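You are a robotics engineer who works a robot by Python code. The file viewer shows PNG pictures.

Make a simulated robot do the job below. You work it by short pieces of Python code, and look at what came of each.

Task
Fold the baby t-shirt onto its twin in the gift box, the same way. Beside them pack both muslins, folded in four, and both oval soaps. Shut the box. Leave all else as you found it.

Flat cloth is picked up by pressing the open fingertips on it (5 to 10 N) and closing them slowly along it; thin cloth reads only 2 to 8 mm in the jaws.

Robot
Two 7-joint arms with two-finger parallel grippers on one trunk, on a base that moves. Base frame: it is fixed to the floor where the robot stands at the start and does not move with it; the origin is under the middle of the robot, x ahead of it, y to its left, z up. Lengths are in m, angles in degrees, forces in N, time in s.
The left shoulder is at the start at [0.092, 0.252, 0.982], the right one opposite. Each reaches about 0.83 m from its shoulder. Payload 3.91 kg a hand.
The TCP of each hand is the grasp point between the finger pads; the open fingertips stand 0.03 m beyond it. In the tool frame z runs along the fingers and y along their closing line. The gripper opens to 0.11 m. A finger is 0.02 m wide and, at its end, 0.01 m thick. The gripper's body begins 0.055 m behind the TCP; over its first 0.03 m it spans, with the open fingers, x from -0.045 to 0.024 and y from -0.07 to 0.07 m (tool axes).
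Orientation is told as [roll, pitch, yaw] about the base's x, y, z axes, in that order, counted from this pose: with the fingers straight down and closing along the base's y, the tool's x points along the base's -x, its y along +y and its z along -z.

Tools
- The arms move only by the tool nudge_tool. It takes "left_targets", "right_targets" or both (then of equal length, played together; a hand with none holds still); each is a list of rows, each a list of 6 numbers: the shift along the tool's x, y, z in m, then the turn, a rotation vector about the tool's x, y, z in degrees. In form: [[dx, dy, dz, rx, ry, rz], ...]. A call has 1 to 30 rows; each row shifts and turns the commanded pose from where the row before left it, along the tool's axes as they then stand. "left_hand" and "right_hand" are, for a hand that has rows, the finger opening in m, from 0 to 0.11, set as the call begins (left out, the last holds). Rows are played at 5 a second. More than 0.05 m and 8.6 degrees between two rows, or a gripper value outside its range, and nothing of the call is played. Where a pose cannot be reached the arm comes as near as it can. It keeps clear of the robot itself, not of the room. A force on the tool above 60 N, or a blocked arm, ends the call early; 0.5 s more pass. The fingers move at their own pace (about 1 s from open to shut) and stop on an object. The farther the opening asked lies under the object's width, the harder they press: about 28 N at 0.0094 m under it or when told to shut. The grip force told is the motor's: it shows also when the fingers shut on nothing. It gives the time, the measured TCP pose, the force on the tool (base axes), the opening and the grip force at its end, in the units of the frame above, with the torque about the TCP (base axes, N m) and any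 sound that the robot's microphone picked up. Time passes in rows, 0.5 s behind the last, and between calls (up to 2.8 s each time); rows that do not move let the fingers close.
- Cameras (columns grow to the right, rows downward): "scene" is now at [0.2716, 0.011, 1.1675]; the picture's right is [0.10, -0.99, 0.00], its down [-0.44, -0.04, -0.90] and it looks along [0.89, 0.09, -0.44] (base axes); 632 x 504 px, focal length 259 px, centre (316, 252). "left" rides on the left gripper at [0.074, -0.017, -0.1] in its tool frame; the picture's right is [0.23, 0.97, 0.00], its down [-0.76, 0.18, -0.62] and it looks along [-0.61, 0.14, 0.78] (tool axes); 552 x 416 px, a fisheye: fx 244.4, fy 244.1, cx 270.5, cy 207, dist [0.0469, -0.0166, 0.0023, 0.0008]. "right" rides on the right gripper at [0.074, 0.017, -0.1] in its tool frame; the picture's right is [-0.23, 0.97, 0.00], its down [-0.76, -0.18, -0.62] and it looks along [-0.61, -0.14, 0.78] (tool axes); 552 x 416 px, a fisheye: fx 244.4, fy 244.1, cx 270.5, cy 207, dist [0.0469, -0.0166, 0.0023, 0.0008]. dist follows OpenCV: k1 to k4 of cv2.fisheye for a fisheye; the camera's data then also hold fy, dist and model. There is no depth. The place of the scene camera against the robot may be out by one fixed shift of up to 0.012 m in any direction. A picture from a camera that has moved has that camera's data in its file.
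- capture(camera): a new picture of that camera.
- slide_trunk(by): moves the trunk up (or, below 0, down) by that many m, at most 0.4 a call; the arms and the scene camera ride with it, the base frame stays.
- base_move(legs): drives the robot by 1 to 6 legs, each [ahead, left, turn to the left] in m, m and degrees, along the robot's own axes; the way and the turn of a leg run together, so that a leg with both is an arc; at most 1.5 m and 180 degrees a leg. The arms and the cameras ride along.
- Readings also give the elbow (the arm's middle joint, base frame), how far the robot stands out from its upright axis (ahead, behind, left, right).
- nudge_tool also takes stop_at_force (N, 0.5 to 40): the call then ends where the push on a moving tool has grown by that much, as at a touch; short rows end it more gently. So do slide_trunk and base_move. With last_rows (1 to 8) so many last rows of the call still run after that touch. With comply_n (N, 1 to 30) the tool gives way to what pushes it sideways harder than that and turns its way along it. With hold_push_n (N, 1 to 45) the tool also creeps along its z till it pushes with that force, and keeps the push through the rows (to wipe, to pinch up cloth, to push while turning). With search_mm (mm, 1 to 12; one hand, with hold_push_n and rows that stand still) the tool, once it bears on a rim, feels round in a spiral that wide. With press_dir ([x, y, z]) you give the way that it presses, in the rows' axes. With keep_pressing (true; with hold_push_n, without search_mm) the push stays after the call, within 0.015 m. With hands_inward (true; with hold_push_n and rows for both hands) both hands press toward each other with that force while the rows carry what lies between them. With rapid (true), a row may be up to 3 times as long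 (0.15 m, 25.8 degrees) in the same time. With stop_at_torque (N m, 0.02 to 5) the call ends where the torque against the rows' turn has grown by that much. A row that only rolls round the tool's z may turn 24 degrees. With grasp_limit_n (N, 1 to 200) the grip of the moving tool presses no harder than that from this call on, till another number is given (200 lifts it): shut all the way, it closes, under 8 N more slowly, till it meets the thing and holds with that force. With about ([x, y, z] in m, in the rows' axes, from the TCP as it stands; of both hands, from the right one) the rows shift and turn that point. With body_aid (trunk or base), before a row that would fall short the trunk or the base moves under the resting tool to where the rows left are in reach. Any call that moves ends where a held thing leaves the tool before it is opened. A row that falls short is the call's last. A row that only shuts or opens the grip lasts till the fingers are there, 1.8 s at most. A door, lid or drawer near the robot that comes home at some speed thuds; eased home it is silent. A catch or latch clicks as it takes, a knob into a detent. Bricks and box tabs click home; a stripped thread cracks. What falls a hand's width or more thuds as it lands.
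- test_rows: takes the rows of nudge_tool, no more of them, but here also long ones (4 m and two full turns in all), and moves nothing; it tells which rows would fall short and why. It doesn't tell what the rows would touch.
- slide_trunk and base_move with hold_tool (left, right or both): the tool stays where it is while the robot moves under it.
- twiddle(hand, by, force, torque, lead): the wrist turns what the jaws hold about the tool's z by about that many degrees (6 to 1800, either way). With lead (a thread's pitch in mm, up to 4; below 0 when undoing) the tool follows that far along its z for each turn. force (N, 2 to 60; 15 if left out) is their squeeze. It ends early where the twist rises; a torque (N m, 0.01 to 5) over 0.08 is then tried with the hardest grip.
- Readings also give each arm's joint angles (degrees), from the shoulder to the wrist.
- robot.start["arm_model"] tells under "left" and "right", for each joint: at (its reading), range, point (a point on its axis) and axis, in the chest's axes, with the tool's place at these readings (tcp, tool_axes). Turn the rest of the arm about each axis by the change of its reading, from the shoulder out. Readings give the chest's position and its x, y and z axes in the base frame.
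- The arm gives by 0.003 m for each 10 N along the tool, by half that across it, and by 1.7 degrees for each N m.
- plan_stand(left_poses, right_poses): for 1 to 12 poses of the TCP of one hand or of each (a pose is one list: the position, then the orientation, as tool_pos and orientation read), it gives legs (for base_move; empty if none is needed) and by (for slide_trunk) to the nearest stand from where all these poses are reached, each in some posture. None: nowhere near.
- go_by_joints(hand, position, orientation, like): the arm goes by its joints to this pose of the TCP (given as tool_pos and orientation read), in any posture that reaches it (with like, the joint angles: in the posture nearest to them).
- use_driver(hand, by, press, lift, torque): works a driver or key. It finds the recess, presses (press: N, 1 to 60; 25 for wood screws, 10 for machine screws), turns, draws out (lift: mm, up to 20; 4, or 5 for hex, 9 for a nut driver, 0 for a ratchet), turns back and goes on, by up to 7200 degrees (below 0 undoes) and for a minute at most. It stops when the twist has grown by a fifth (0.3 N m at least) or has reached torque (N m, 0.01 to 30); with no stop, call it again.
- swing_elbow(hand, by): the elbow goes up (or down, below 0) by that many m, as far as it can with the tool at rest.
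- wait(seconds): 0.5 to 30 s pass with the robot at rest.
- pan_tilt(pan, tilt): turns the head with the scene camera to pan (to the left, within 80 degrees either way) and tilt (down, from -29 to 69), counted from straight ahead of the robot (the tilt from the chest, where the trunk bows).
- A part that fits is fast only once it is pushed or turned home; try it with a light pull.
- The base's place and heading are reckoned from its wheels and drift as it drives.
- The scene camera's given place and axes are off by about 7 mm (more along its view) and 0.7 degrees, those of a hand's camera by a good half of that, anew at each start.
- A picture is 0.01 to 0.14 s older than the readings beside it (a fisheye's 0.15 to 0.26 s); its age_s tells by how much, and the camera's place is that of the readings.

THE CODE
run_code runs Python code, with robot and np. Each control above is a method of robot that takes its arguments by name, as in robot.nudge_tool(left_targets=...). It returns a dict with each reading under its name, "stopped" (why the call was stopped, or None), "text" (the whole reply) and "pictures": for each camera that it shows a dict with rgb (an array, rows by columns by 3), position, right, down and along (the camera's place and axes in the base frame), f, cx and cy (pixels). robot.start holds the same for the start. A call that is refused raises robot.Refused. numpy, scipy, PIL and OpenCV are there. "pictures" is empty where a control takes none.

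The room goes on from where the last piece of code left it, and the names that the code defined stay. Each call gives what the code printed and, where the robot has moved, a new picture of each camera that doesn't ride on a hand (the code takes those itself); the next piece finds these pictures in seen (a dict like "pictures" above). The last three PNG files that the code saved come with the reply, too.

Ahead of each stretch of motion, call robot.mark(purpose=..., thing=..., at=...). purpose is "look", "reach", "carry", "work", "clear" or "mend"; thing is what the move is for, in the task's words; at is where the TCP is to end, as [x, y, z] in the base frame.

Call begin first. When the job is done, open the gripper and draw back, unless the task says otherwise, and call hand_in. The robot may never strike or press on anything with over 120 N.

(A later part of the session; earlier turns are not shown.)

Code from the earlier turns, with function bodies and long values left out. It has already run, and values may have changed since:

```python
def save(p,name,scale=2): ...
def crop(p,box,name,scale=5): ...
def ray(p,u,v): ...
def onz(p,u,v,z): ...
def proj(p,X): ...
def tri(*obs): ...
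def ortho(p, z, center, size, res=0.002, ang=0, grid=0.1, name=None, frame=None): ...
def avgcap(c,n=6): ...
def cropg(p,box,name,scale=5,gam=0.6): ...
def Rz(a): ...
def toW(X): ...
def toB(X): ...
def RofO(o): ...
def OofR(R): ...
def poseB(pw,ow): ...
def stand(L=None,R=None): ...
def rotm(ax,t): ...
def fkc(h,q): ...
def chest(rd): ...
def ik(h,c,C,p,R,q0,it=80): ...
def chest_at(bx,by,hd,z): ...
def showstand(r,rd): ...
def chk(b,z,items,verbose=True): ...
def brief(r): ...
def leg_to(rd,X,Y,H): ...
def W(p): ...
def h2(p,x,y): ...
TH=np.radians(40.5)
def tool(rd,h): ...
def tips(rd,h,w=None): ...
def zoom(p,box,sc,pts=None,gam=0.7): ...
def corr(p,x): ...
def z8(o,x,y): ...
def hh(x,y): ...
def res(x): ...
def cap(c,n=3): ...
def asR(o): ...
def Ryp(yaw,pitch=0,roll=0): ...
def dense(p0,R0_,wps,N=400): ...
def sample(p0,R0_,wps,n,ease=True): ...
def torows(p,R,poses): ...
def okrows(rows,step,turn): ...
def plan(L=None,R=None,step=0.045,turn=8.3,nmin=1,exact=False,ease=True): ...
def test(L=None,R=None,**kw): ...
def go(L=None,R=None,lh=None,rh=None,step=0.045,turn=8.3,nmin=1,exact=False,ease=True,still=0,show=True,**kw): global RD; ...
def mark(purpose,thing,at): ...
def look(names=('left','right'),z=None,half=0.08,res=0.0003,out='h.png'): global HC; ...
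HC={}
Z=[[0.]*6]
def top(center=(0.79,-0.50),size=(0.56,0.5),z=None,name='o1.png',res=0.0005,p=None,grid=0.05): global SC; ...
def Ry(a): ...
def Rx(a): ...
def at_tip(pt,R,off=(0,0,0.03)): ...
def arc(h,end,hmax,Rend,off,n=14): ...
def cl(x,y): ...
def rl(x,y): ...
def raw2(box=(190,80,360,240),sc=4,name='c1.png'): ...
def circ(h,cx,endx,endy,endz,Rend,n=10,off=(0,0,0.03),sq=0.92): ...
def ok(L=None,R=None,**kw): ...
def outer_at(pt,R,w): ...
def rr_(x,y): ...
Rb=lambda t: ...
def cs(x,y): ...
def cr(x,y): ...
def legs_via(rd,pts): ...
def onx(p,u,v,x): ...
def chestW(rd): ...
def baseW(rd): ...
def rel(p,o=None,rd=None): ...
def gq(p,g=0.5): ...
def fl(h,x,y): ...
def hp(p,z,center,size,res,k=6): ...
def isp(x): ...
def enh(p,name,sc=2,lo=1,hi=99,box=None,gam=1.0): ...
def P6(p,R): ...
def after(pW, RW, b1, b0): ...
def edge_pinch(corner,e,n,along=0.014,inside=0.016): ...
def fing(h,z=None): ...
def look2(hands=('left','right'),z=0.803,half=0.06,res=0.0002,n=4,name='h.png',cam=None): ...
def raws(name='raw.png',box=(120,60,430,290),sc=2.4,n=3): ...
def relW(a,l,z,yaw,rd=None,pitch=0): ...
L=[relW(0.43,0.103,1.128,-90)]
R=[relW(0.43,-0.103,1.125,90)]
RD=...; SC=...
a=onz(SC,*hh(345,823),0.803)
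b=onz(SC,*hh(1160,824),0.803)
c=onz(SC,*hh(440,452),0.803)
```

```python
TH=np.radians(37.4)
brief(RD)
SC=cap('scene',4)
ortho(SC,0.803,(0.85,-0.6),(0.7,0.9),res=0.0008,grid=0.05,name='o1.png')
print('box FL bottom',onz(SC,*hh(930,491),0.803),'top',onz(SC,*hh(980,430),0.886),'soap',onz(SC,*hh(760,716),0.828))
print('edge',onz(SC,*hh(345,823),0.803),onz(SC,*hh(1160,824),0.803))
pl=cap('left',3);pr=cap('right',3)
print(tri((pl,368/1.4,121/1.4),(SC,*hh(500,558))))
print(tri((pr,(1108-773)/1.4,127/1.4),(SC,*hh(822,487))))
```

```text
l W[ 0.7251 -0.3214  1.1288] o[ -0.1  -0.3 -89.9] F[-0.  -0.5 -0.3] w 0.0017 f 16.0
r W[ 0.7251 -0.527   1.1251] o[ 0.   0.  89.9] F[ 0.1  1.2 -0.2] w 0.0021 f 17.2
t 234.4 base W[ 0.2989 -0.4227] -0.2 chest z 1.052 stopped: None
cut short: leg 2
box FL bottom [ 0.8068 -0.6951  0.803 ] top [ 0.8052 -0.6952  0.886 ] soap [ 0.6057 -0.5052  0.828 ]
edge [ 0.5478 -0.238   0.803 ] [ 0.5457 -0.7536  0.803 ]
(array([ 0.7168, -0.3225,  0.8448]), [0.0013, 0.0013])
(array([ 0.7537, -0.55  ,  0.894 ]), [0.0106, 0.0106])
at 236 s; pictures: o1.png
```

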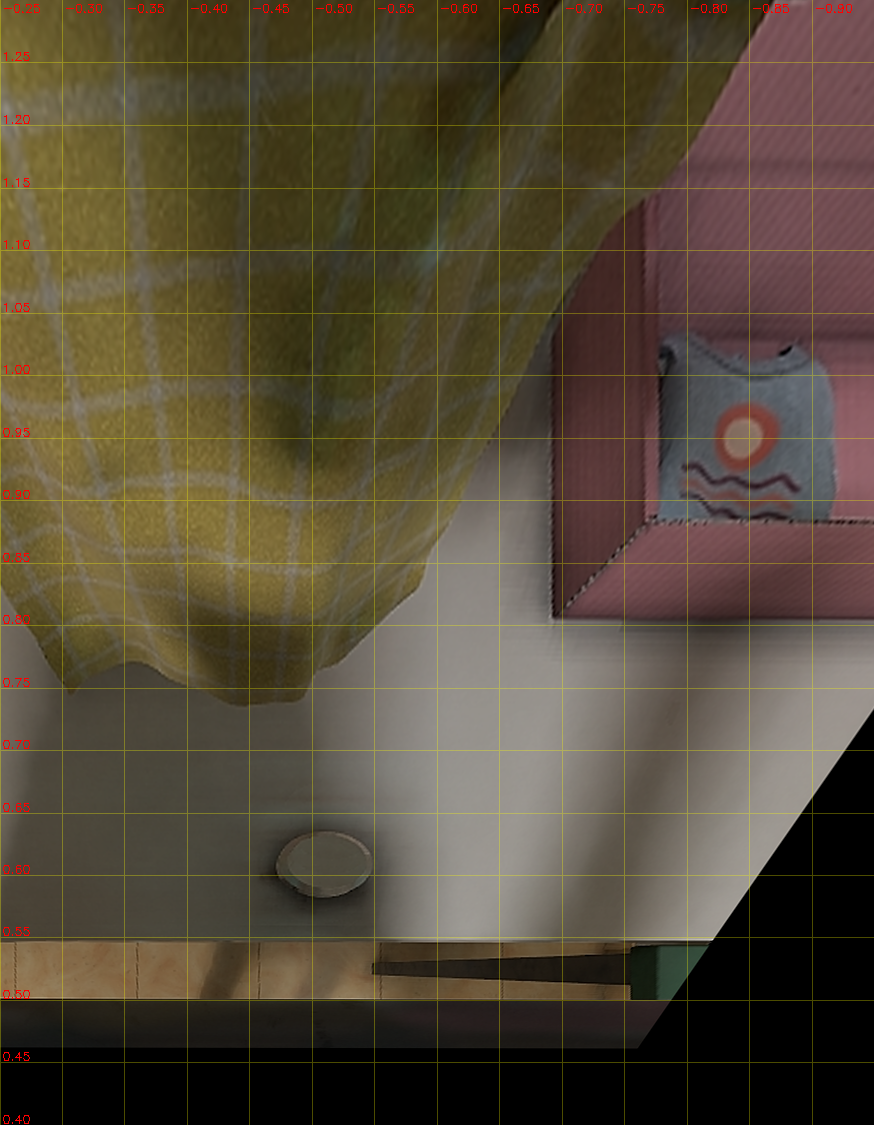

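```python
mark('work','yellow muslin',[0.97,-0.40,0.88])
path=[(0.722,-0.415,1.095),(0.765,-0.408,1.062),(0.83,-0.402,1.01),(0.90,-0.40,0.95),(0.955,-0.40,0.90),(0.985,-0.40,0.878)]
L=[(np.array([x,y+0.103,z+0.003]),Ryp(-90)) for x,y,z in path]
R=[(np.array([x,y-0.103,z]),Ryp(90)) for x,y,z in path]
if ok(L,R):
    RD=go(L,R,step=0.03)
    SC=cap('scene',3); save(SC,'s.png'); raws(box=(0,0,552,330),sc=1.4)
    ortho(SC,0.804,(0.83,-0.41),(0.4,0.4),res=0.0005,grid=0.05,name='o1.png')
```

```text
l W[ 0.9851 -0.2966  0.8804] o[ -0.1   0.1 -89.8] F[ 0.1 -0.7 -0.3] w 0.0017 f 16.6
r W[ 0.9852 -0.5026  0.8779] o[-0.2  0.  90. ] F[-0.6  1.1 -0.2] w 0.0021 f 17.6
t 239.7 base W[ 0.2991 -0.4226] -0.2 chest z 1.053 stopped: None
left joints allow a turn about the tool's z of: [110.0, -230.0]
right joints allow a turn about the tool's z of: [230.0, -110.0]
at 240 s; pictures: scene, s.png, raw.png, o1.png
```

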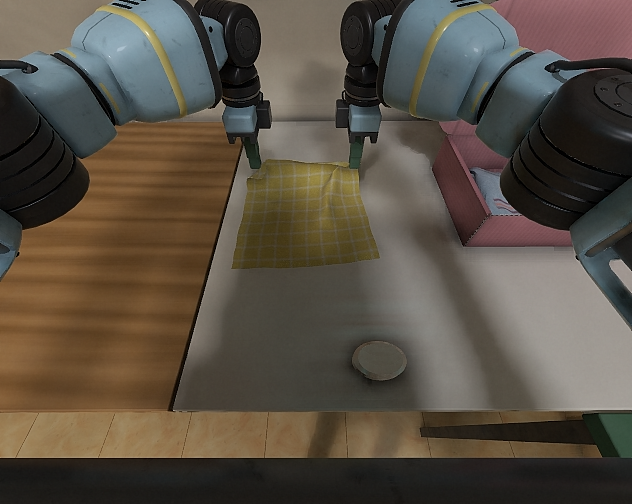

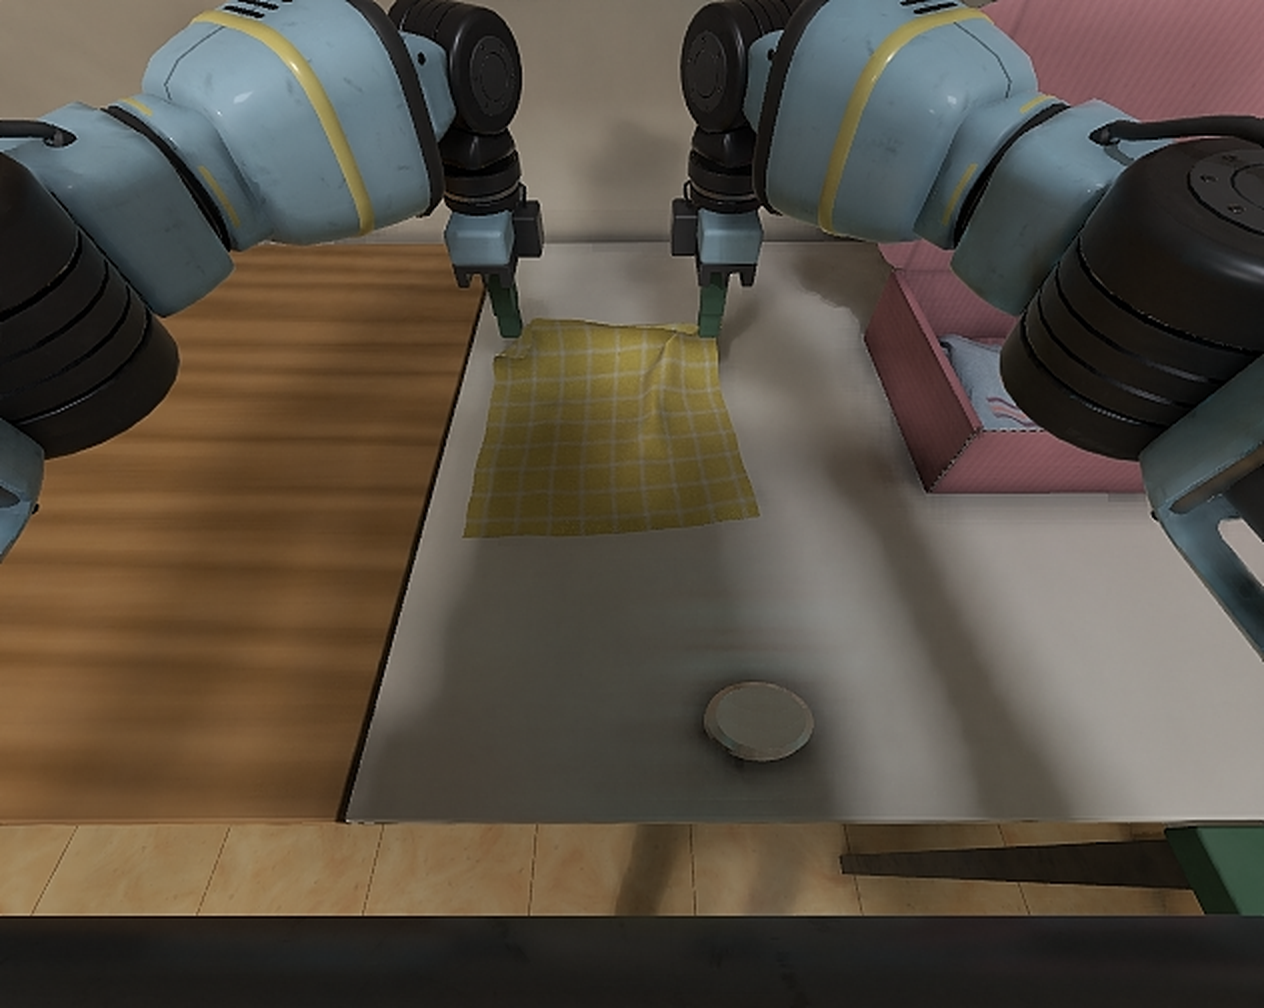

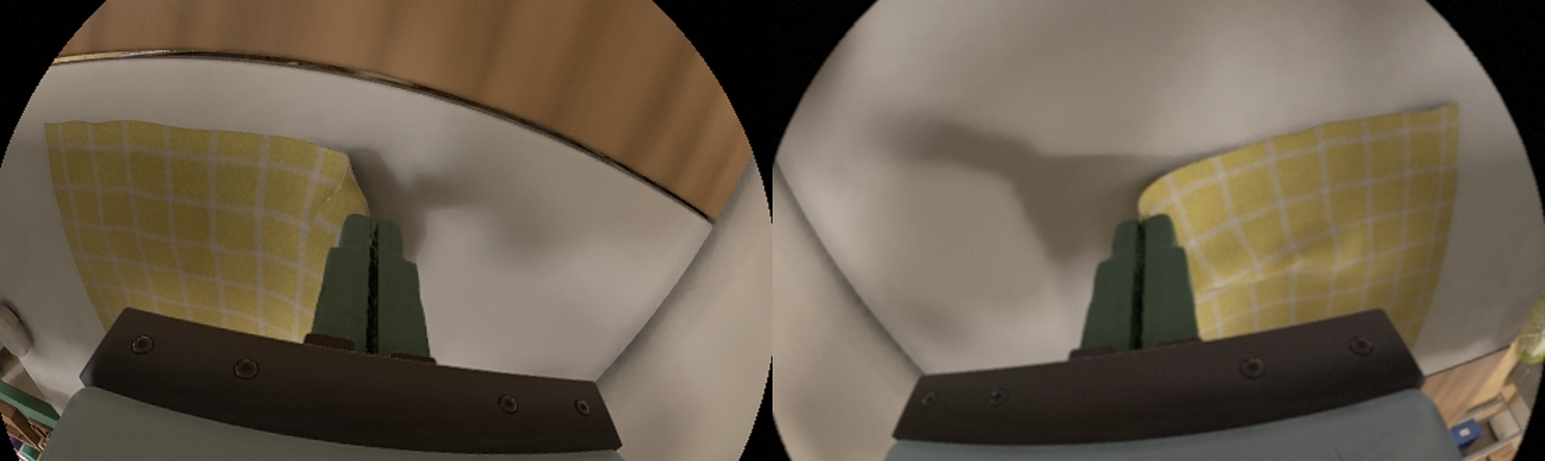

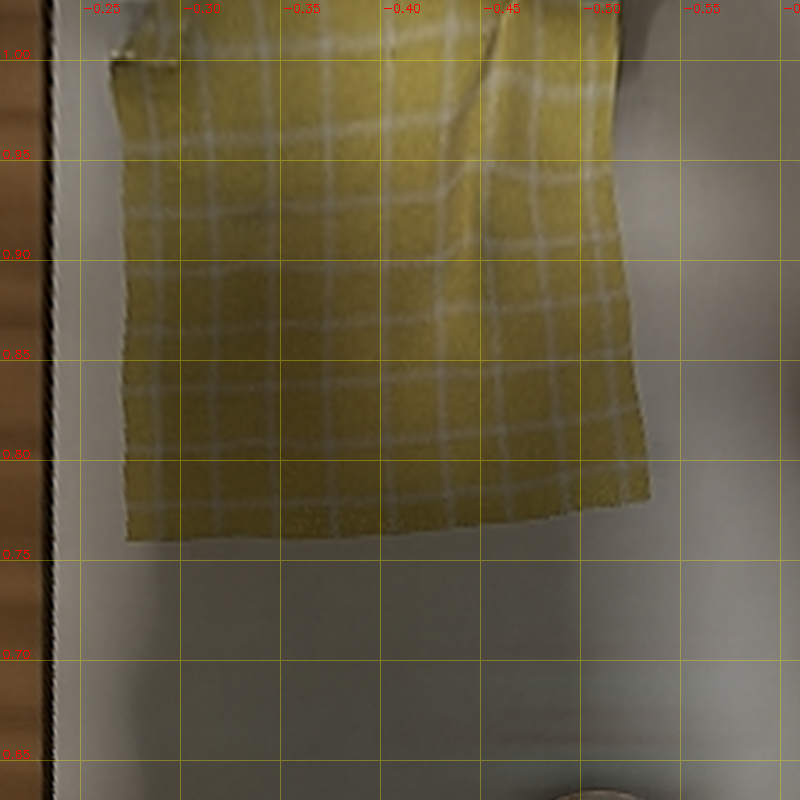

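```python
A=np.array([0.760,-0.273]);B=np.array([0.781,-0.535])
u=(B-A)/np.linalg.norm(B-A); v=np.array([-u[1],u[0]]); ang=np.degrees(np.arctan2(v[1],v[0])); print(u,v,ang)
def Rlean(yaw,t,ang): return Rz(np.radians(ang))@Ry(-t)@Ryp(yaw)
gl=A+0.030*u; gr=B-0.0145*u
prof=[(0.195,0.868,0),(0.16,0.888,0),(0.115,0.89,4),(0.07,0.868,10),(0.036,0.835,15),(0.028,0.822,15)]
L=[at_tip(np.array([*(gl+v*(s-0.003)),z+0.003]),Rlean(-90,t,ang)) for s,z,t in prof]
R=[at_tip(np.array([*(gr+v*s),z]),Rlean(90,t,ang)) for s,z,t in prof]
print(L[0],R[-1])
if ok(L,R):
    mark('work','yellow muslin',R[-1][0])
    RD=go(L,R,step=0.022)
    SC=cap('scene',3); save(SC,'s.png'); raws(box=(60,0,500,300),sc=1.7)
    look2(z=0.806,half=0.08,res=0.00025)
```

```text
[ 0.0799 -0.9968] [0.9968 0.0799] 4.582612973959356
(array([ 0.9538, -0.2876,  0.901 ]), array([[-0.0799,  0.9968,  0.    ],
       [ 0.9968,  0.0799,  0.    ],
       [ 0.    ,  0.    , -1.    ]])) (array([ 0.8   , -0.5189,  0.851 ]), array([[ 0.0799, -0.9628,  0.258 ],
       [-0.9968, -0.0772,  0.0207],
       [-0.    , -0.2588, -0.9659]]))
l W[ 0.7788 -0.3024  0.8549] o[ 15.3  -0.6 -85.9] F[ 0.4 -4.7  0.2] w 0.0017 f 16.6
r W[ 0.8001 -0.5177  0.853 ] o[-14.8  -0.4  94.8] F[-0.6  4.8  0. ] w 0.0021 f 16.9
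t 243.1 base W[ 0.2991 -0.4226] -0.2 chest z 1.054 stopped: None
left joints allow a turn about the tool's z of: [170.0, -180.0]
right joints allow a turn about the tool's z of: [190.0, -160.0]
at 243 s; pictures: scene, s.png, raw.png, h.png
```

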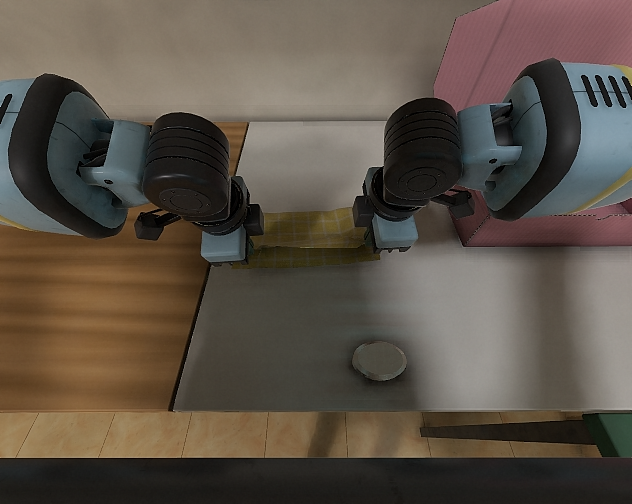

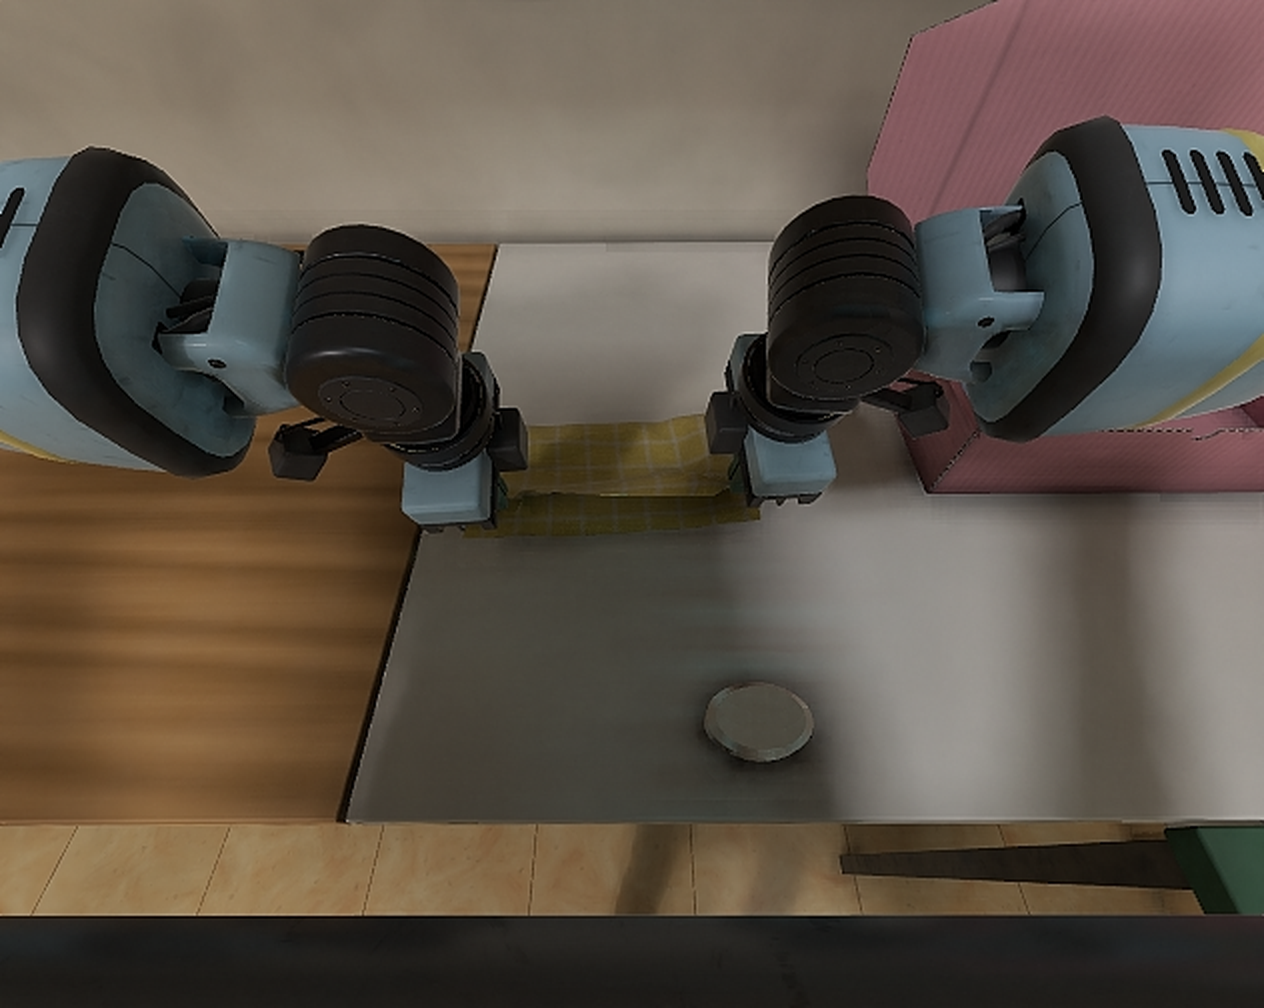

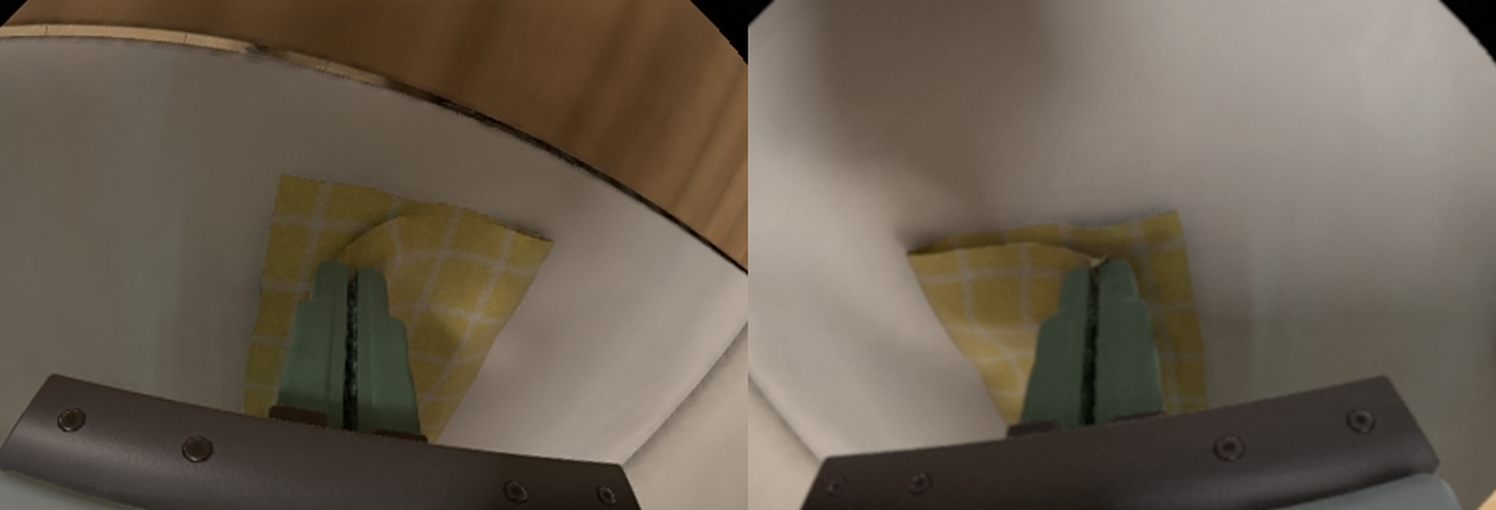

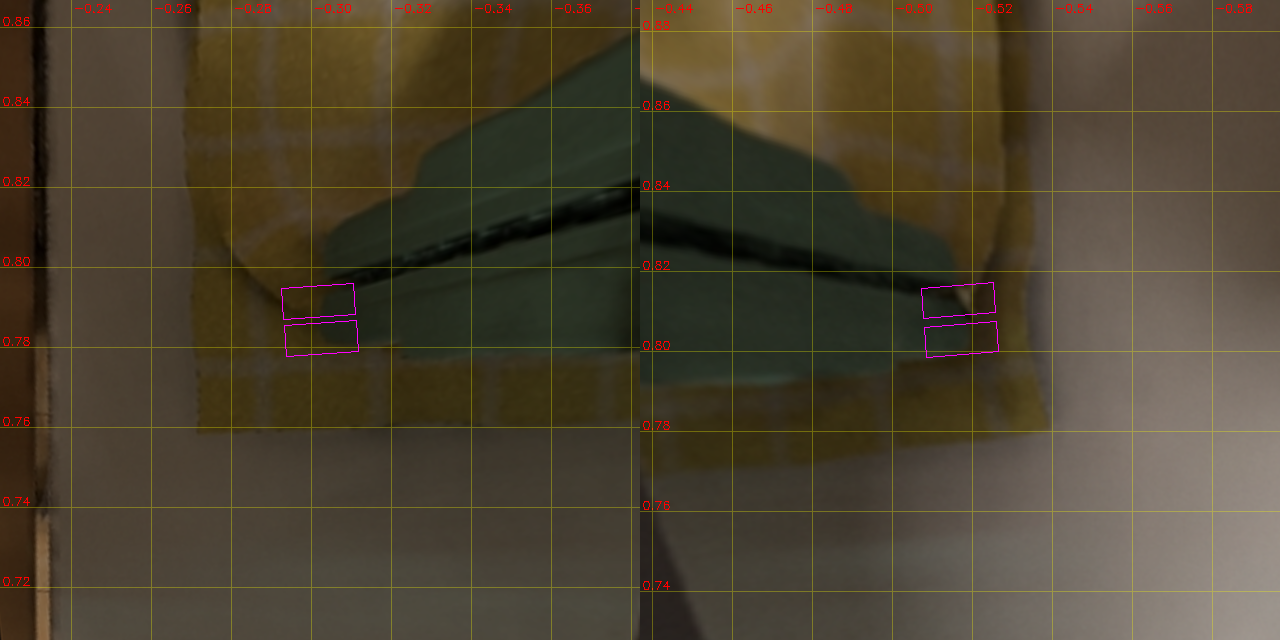

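```python
gl=A+0.0305*u; gr=B-0.0165*u
def pose2(s,z,t): return ([at_tip(np.array([*(gl+v*(s-0.002)),z+0.003]),Rlean(-90,t,ang))],[at_tip(np.array([*(gr+v*s),z]),Rlean(90,t,ang))])
L,R=pose2(0.020,0.813,12)
RD=go(L,R,nmin=2,show=False)
mark('clear','yellow muslin',[0.77,-0.52,0.9])
RD=go(L,R,nmin=3,lh=0.016,rh=0.016,show=False)
L1,R1=pose2(0.010,0.818,12); L2,R2=pose2(-0.005,0.85,8); L3,R3=pose2(-0.01,0.89,0)
RD=go(L1+L2+L3,R1+R2+R3,step=0.02)
SC=cap('scene',3); raws(box=(60,0,500,300),sc=1.7)
look2(z=0.808,half=0.12,res=0.00035)
```

```text
l W[ 0.7506 -0.3045  0.9228] o[ -0.1   0.1 -85.8] F[ 0.3  0.  -0.1] w 0.0158 f 0.1
r W[ 0.7692 -0.5201  0.9203] o[-0.1 -0.3 94.6] F[-0.5  0.7  0.2] w 0.0160 f 0.0
t 247.5 base W[ 0.2991 -0.4226] -0.2 chest z 1.054 stopped: None
left joints allow a turn about the tool's z of: [160.0, -180.0]
right joints allow a turn about the tool's z of: [190.0, -150.0]
at 247 s; pictures: scene, raw.png, h.png
```

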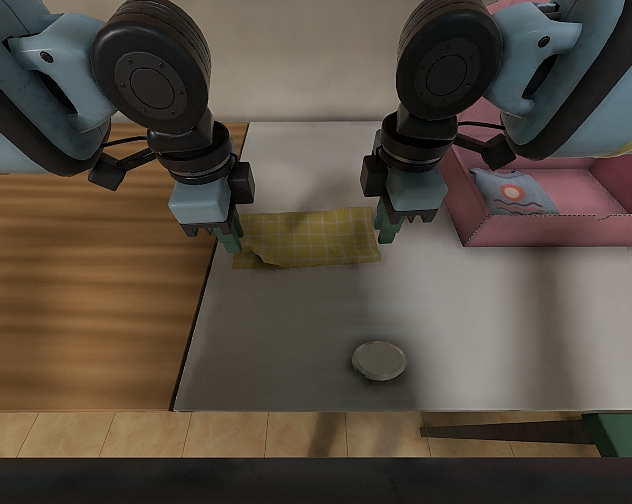

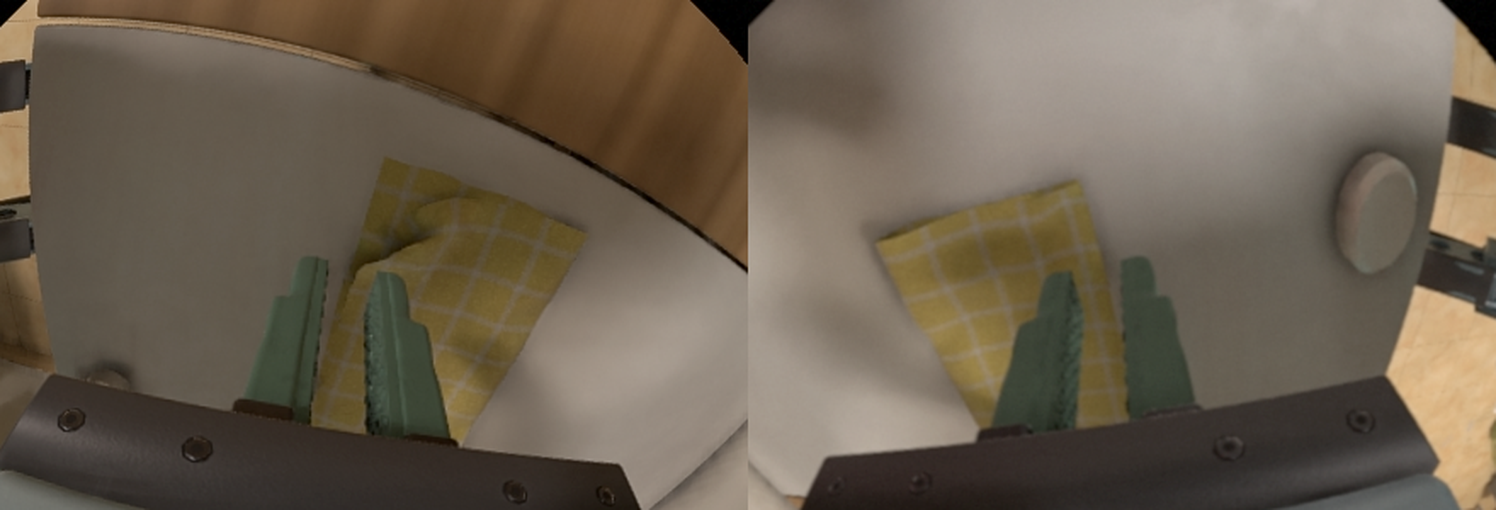

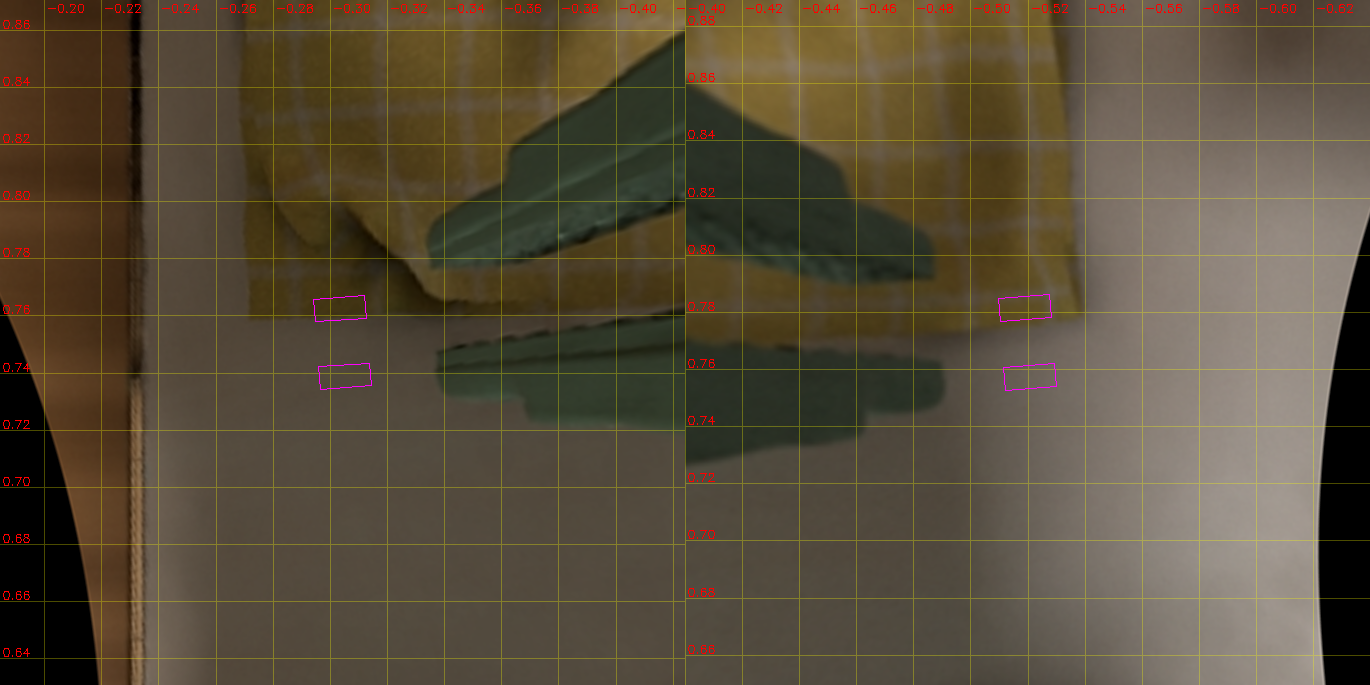

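```python
HC['left']=cap('left',10); SC=cap('scene',10)
enh(HC['left'],'c1.png',sc=8,box=(250,80,410,200),lo=2,hi=99.5)
enh(SC,'c2.png',sc=12,box=(222,200,322,280),lo=2,hi=99)
```

```text
at 247 s; pictures: c1.png, c2.png
```

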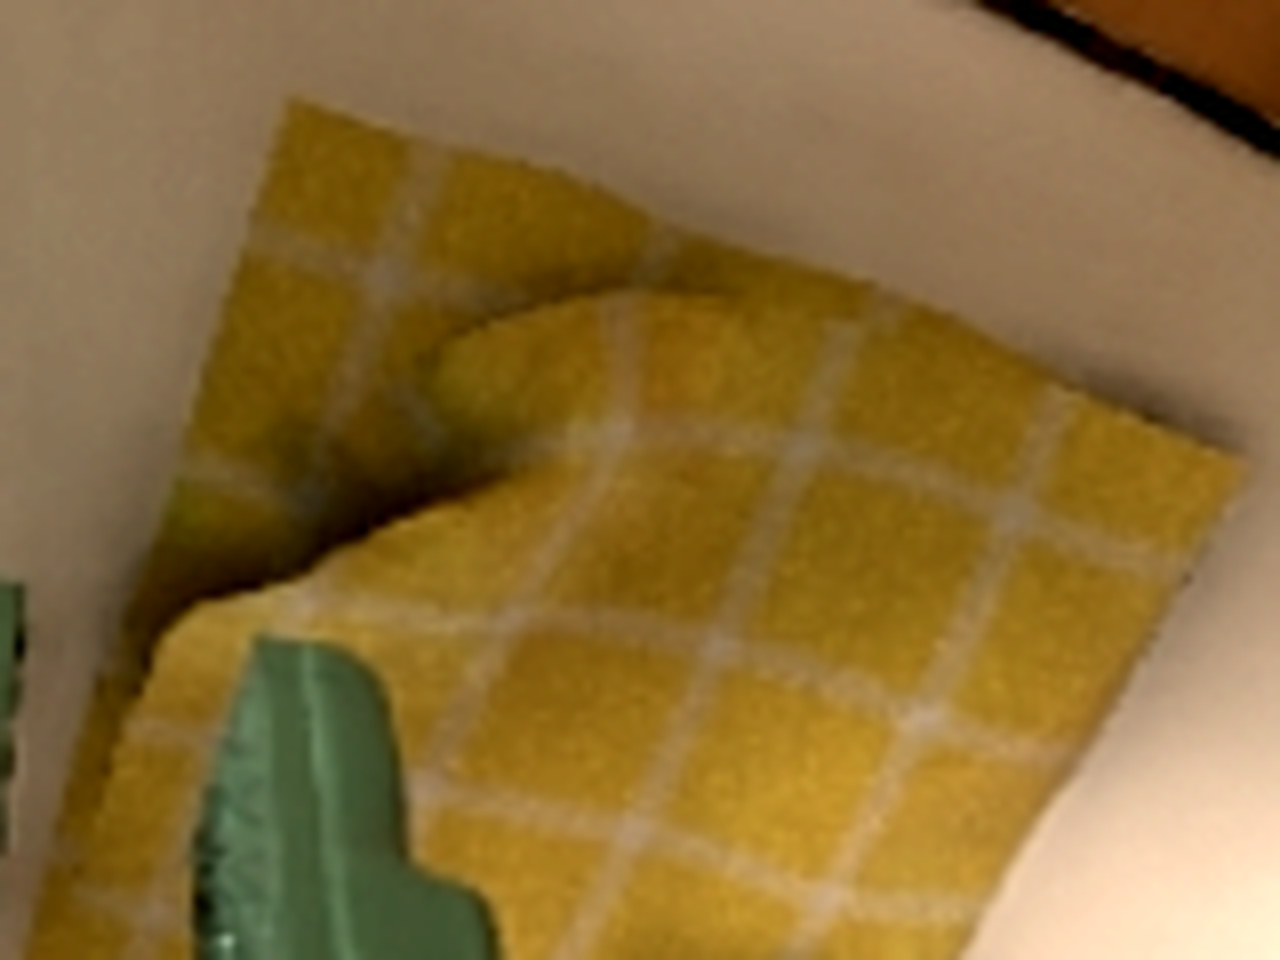

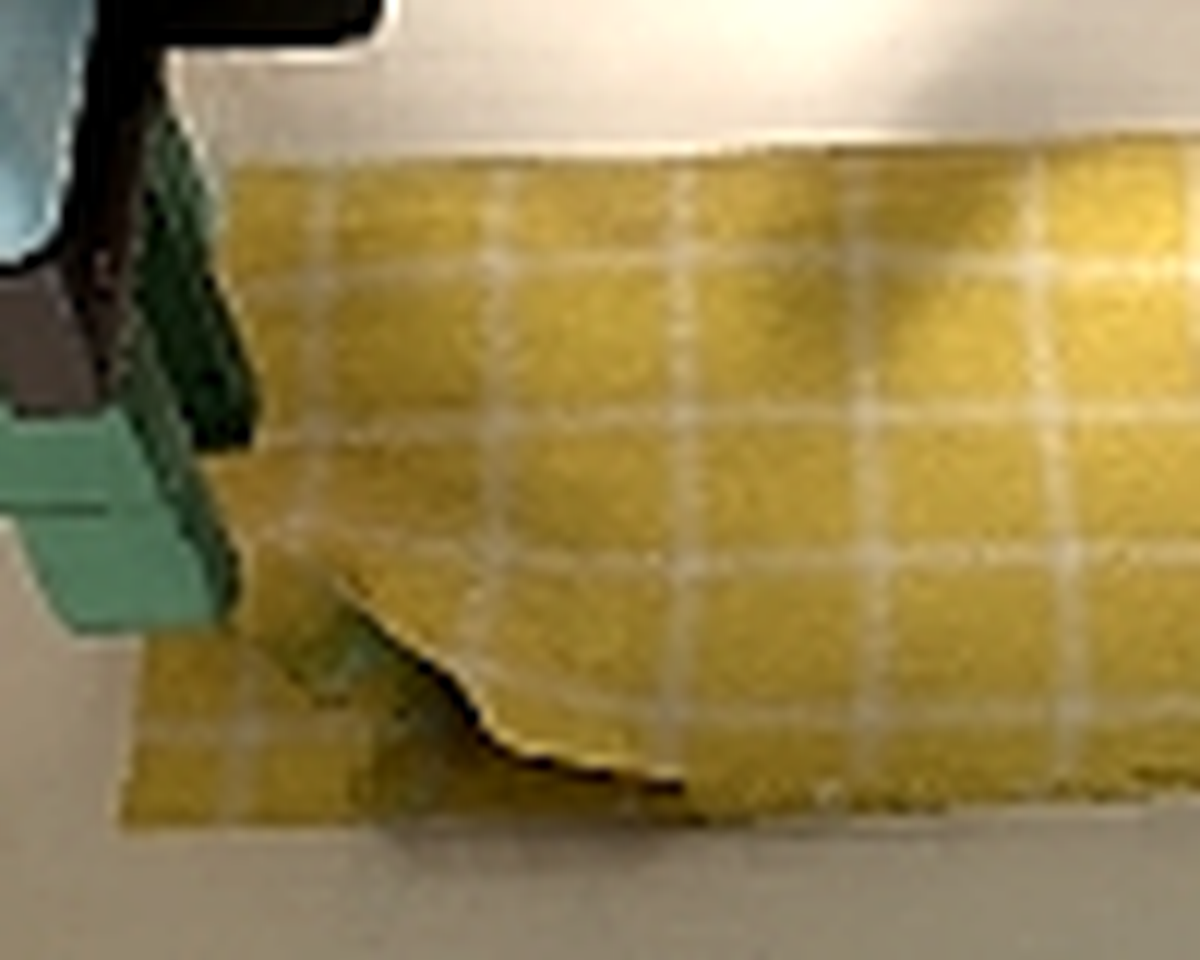

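```python
ortho(SC,0.807,(0.83,-0.40),(0.24,0.36),res=0.0003,grid=0.02,name='o1.png')
for nm,uv in dict(nl=(232+0.2,268.8),fl=(222+228/12,200+165/12)).items(): print(nm,onz(SC,*uv,0.806))
print('left cam', onz(HC['left'],250+290/8,80+95/8,0.804), onz(HC['left'],250+1248/8,80+462/8,0.808))
pr=HC['right']; print('right cam', onz(pr,60+(1081-748)/1.7,180/1.7,0.805), onz(pr,60+(877-748)/1.7,241/1.7,0.809))
```

```text
nl [ 0.7582 -0.276   0.806 ]
fl [ 0.888  -0.2702  0.806 ]
left cam [ 0.7595 -0.2724  0.804 ] [ 0.8875 -0.2694  0.808 ]
right cam [ 0.7771 -0.5374  0.805 ] [ 0.902  -0.5277  0.809 ]
at 247 s; pictures: o1.png
```

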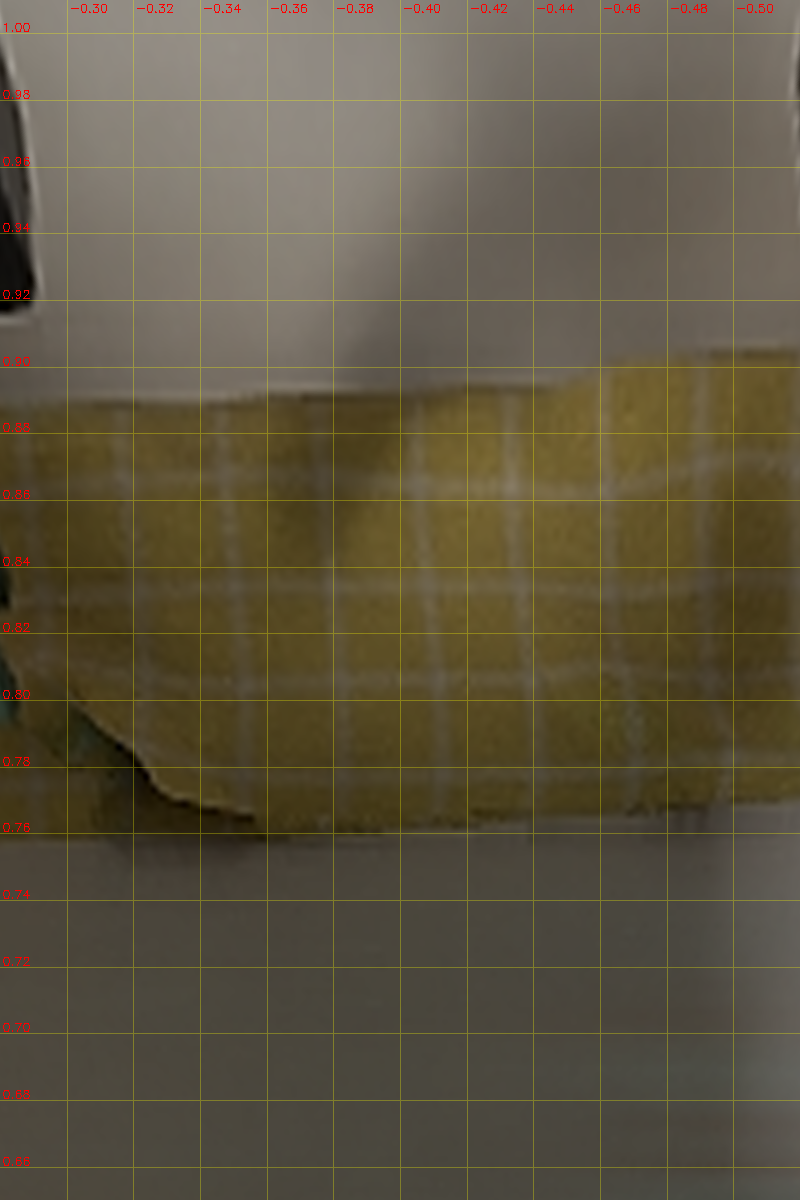

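```python
L=[(np.array([0.73,-0.20,0.96]),Ryp(-65)),(np.array([0.72,-0.13,0.98]),Ryp(-45))]
R=[(np.array([0.80,-0.46,0.91]),Ryp(40)),(np.array([0.826,-0.404,0.862]),Ryp(3.5))]
if ok(L,R):
    mark('reach','yellow muslin',[0.826,-0.404,0.836])
    RD=go(L,R,rh=0.046)
    look2(hands=('right',),z=0.807,half=0.16,res=0.0003)
```

```text
l W[ 0.7196 -0.1303  0.9799] o[ -0.   -0.2 -44.8] F[0.1 0.1 0.1] w 0.0158 f 0.1
r W[ 0.8262 -0.4035  0.8615] o[0.  0.  3.7] F[-0.1  0.3 -0.1] w 0.0460 f 0.0
t 250.9 base W[ 0.2991 -0.4226] -0.2 chest z 1.054 stopped: None
left joints allow a turn about the tool's z of: [190.0, -160.0]
right joints allow a turn about the tool's z of: [100.0, -240.0]
at 251 s; pictures: scene, h.png
```

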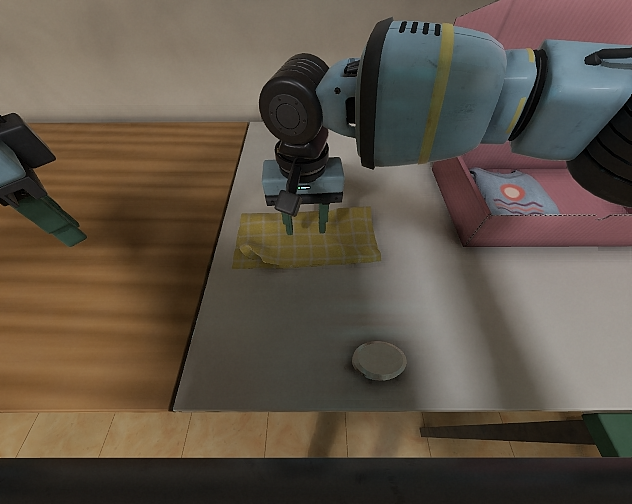

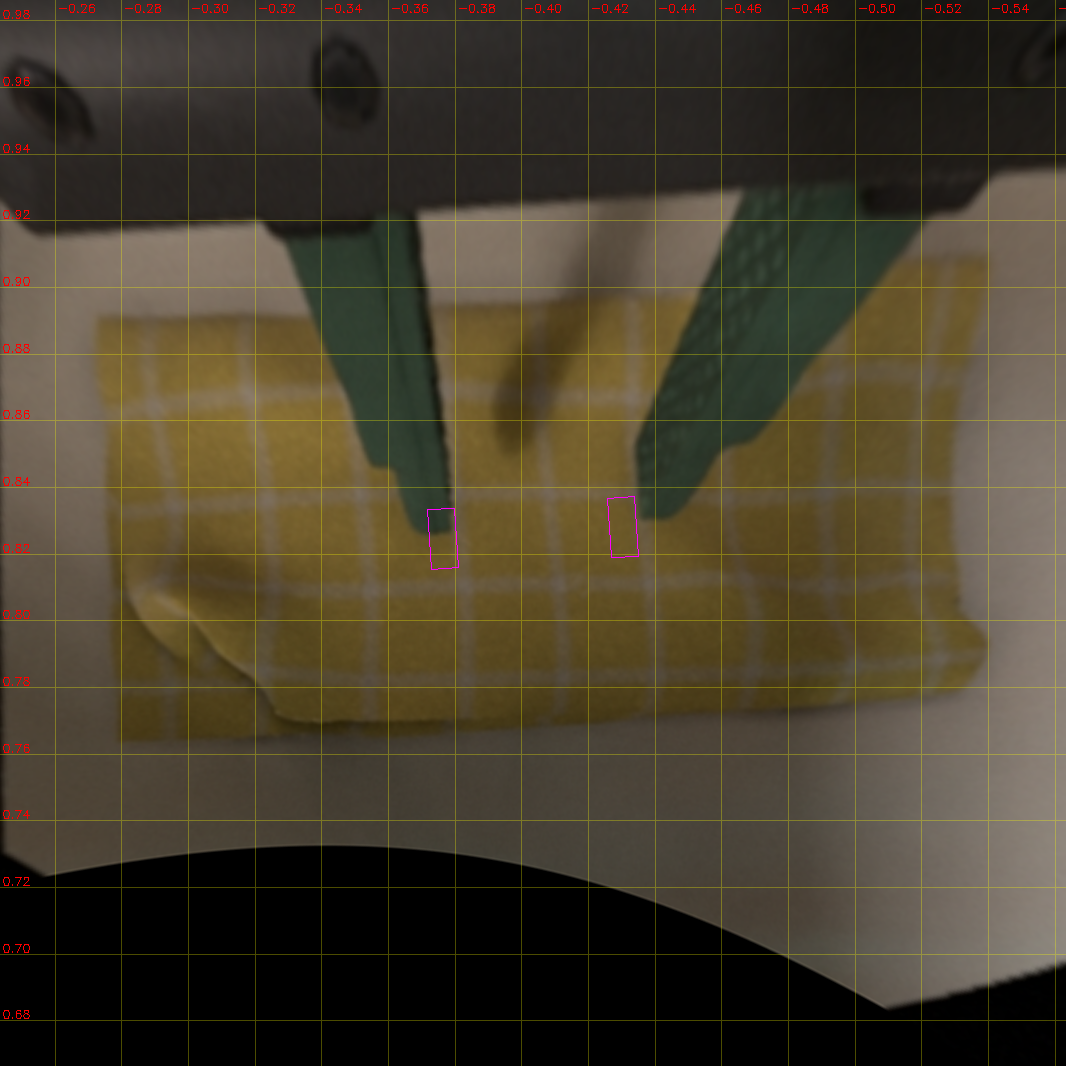

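```python
RD=go(None,[(np.array([0.829,-0.4075,0.842]),Ryp(3.5))],nmin=2,show=False)
RD=robot.nudge_tool(right_targets=Z*5,hold_push_n=9); brief(RD)
RD=robot.nudge_tool(right_targets=Z*10,right_hand=0,grasp_limit_n=7.5,hold_push_n=9); brief(RD)
SC=cap('scene',4); HC['right']=cap('right',4); HC['left']=cap('left',4)
enh(SC,'c1.png',sc=6,box=(210,170,410,290)); save(HC['right'],'r.png'); save(HC['left'],'l.png')
```

```text
l W[ 0.7191 -0.1305  0.9801] o[ -0.   -0.2 -44.8] F[0.1 0.1 0.2] w 0.0158 f 0.1
r W[ 0.8284 -0.4075  0.832 ] o[-0.1 -0.3  3.3] F[-1.3 -0.7 10.6] w 0.0462 f 0.2
t 252.8 base W[ 0.2991 -0.4226] -0.2 chest z 1.054 stopped: None
right joints allow a turn about the tool's z of: [100.0, -240.0]
l W[ 0.7191 -0.1303  0.9801] o[ -0.   -0.2 -44.8] F[ 0.3  0.2 -0.1] w 0.0158 f 0.0
r W[ 0.8289 -0.4075  0.832 ] o[ 0.2 -0.2  3.4] F[-0.7  0.8  9.2] w 0.0021 f 8.6
t 258.4 base W[ 0.2991 -0.4226] -0.2 chest z 1.054 stopped: None
right joints allow a turn about the tool's z of: [100.0, -240.0]
at 258 s; pictures: scene, c1.png, r.png, l.png
```

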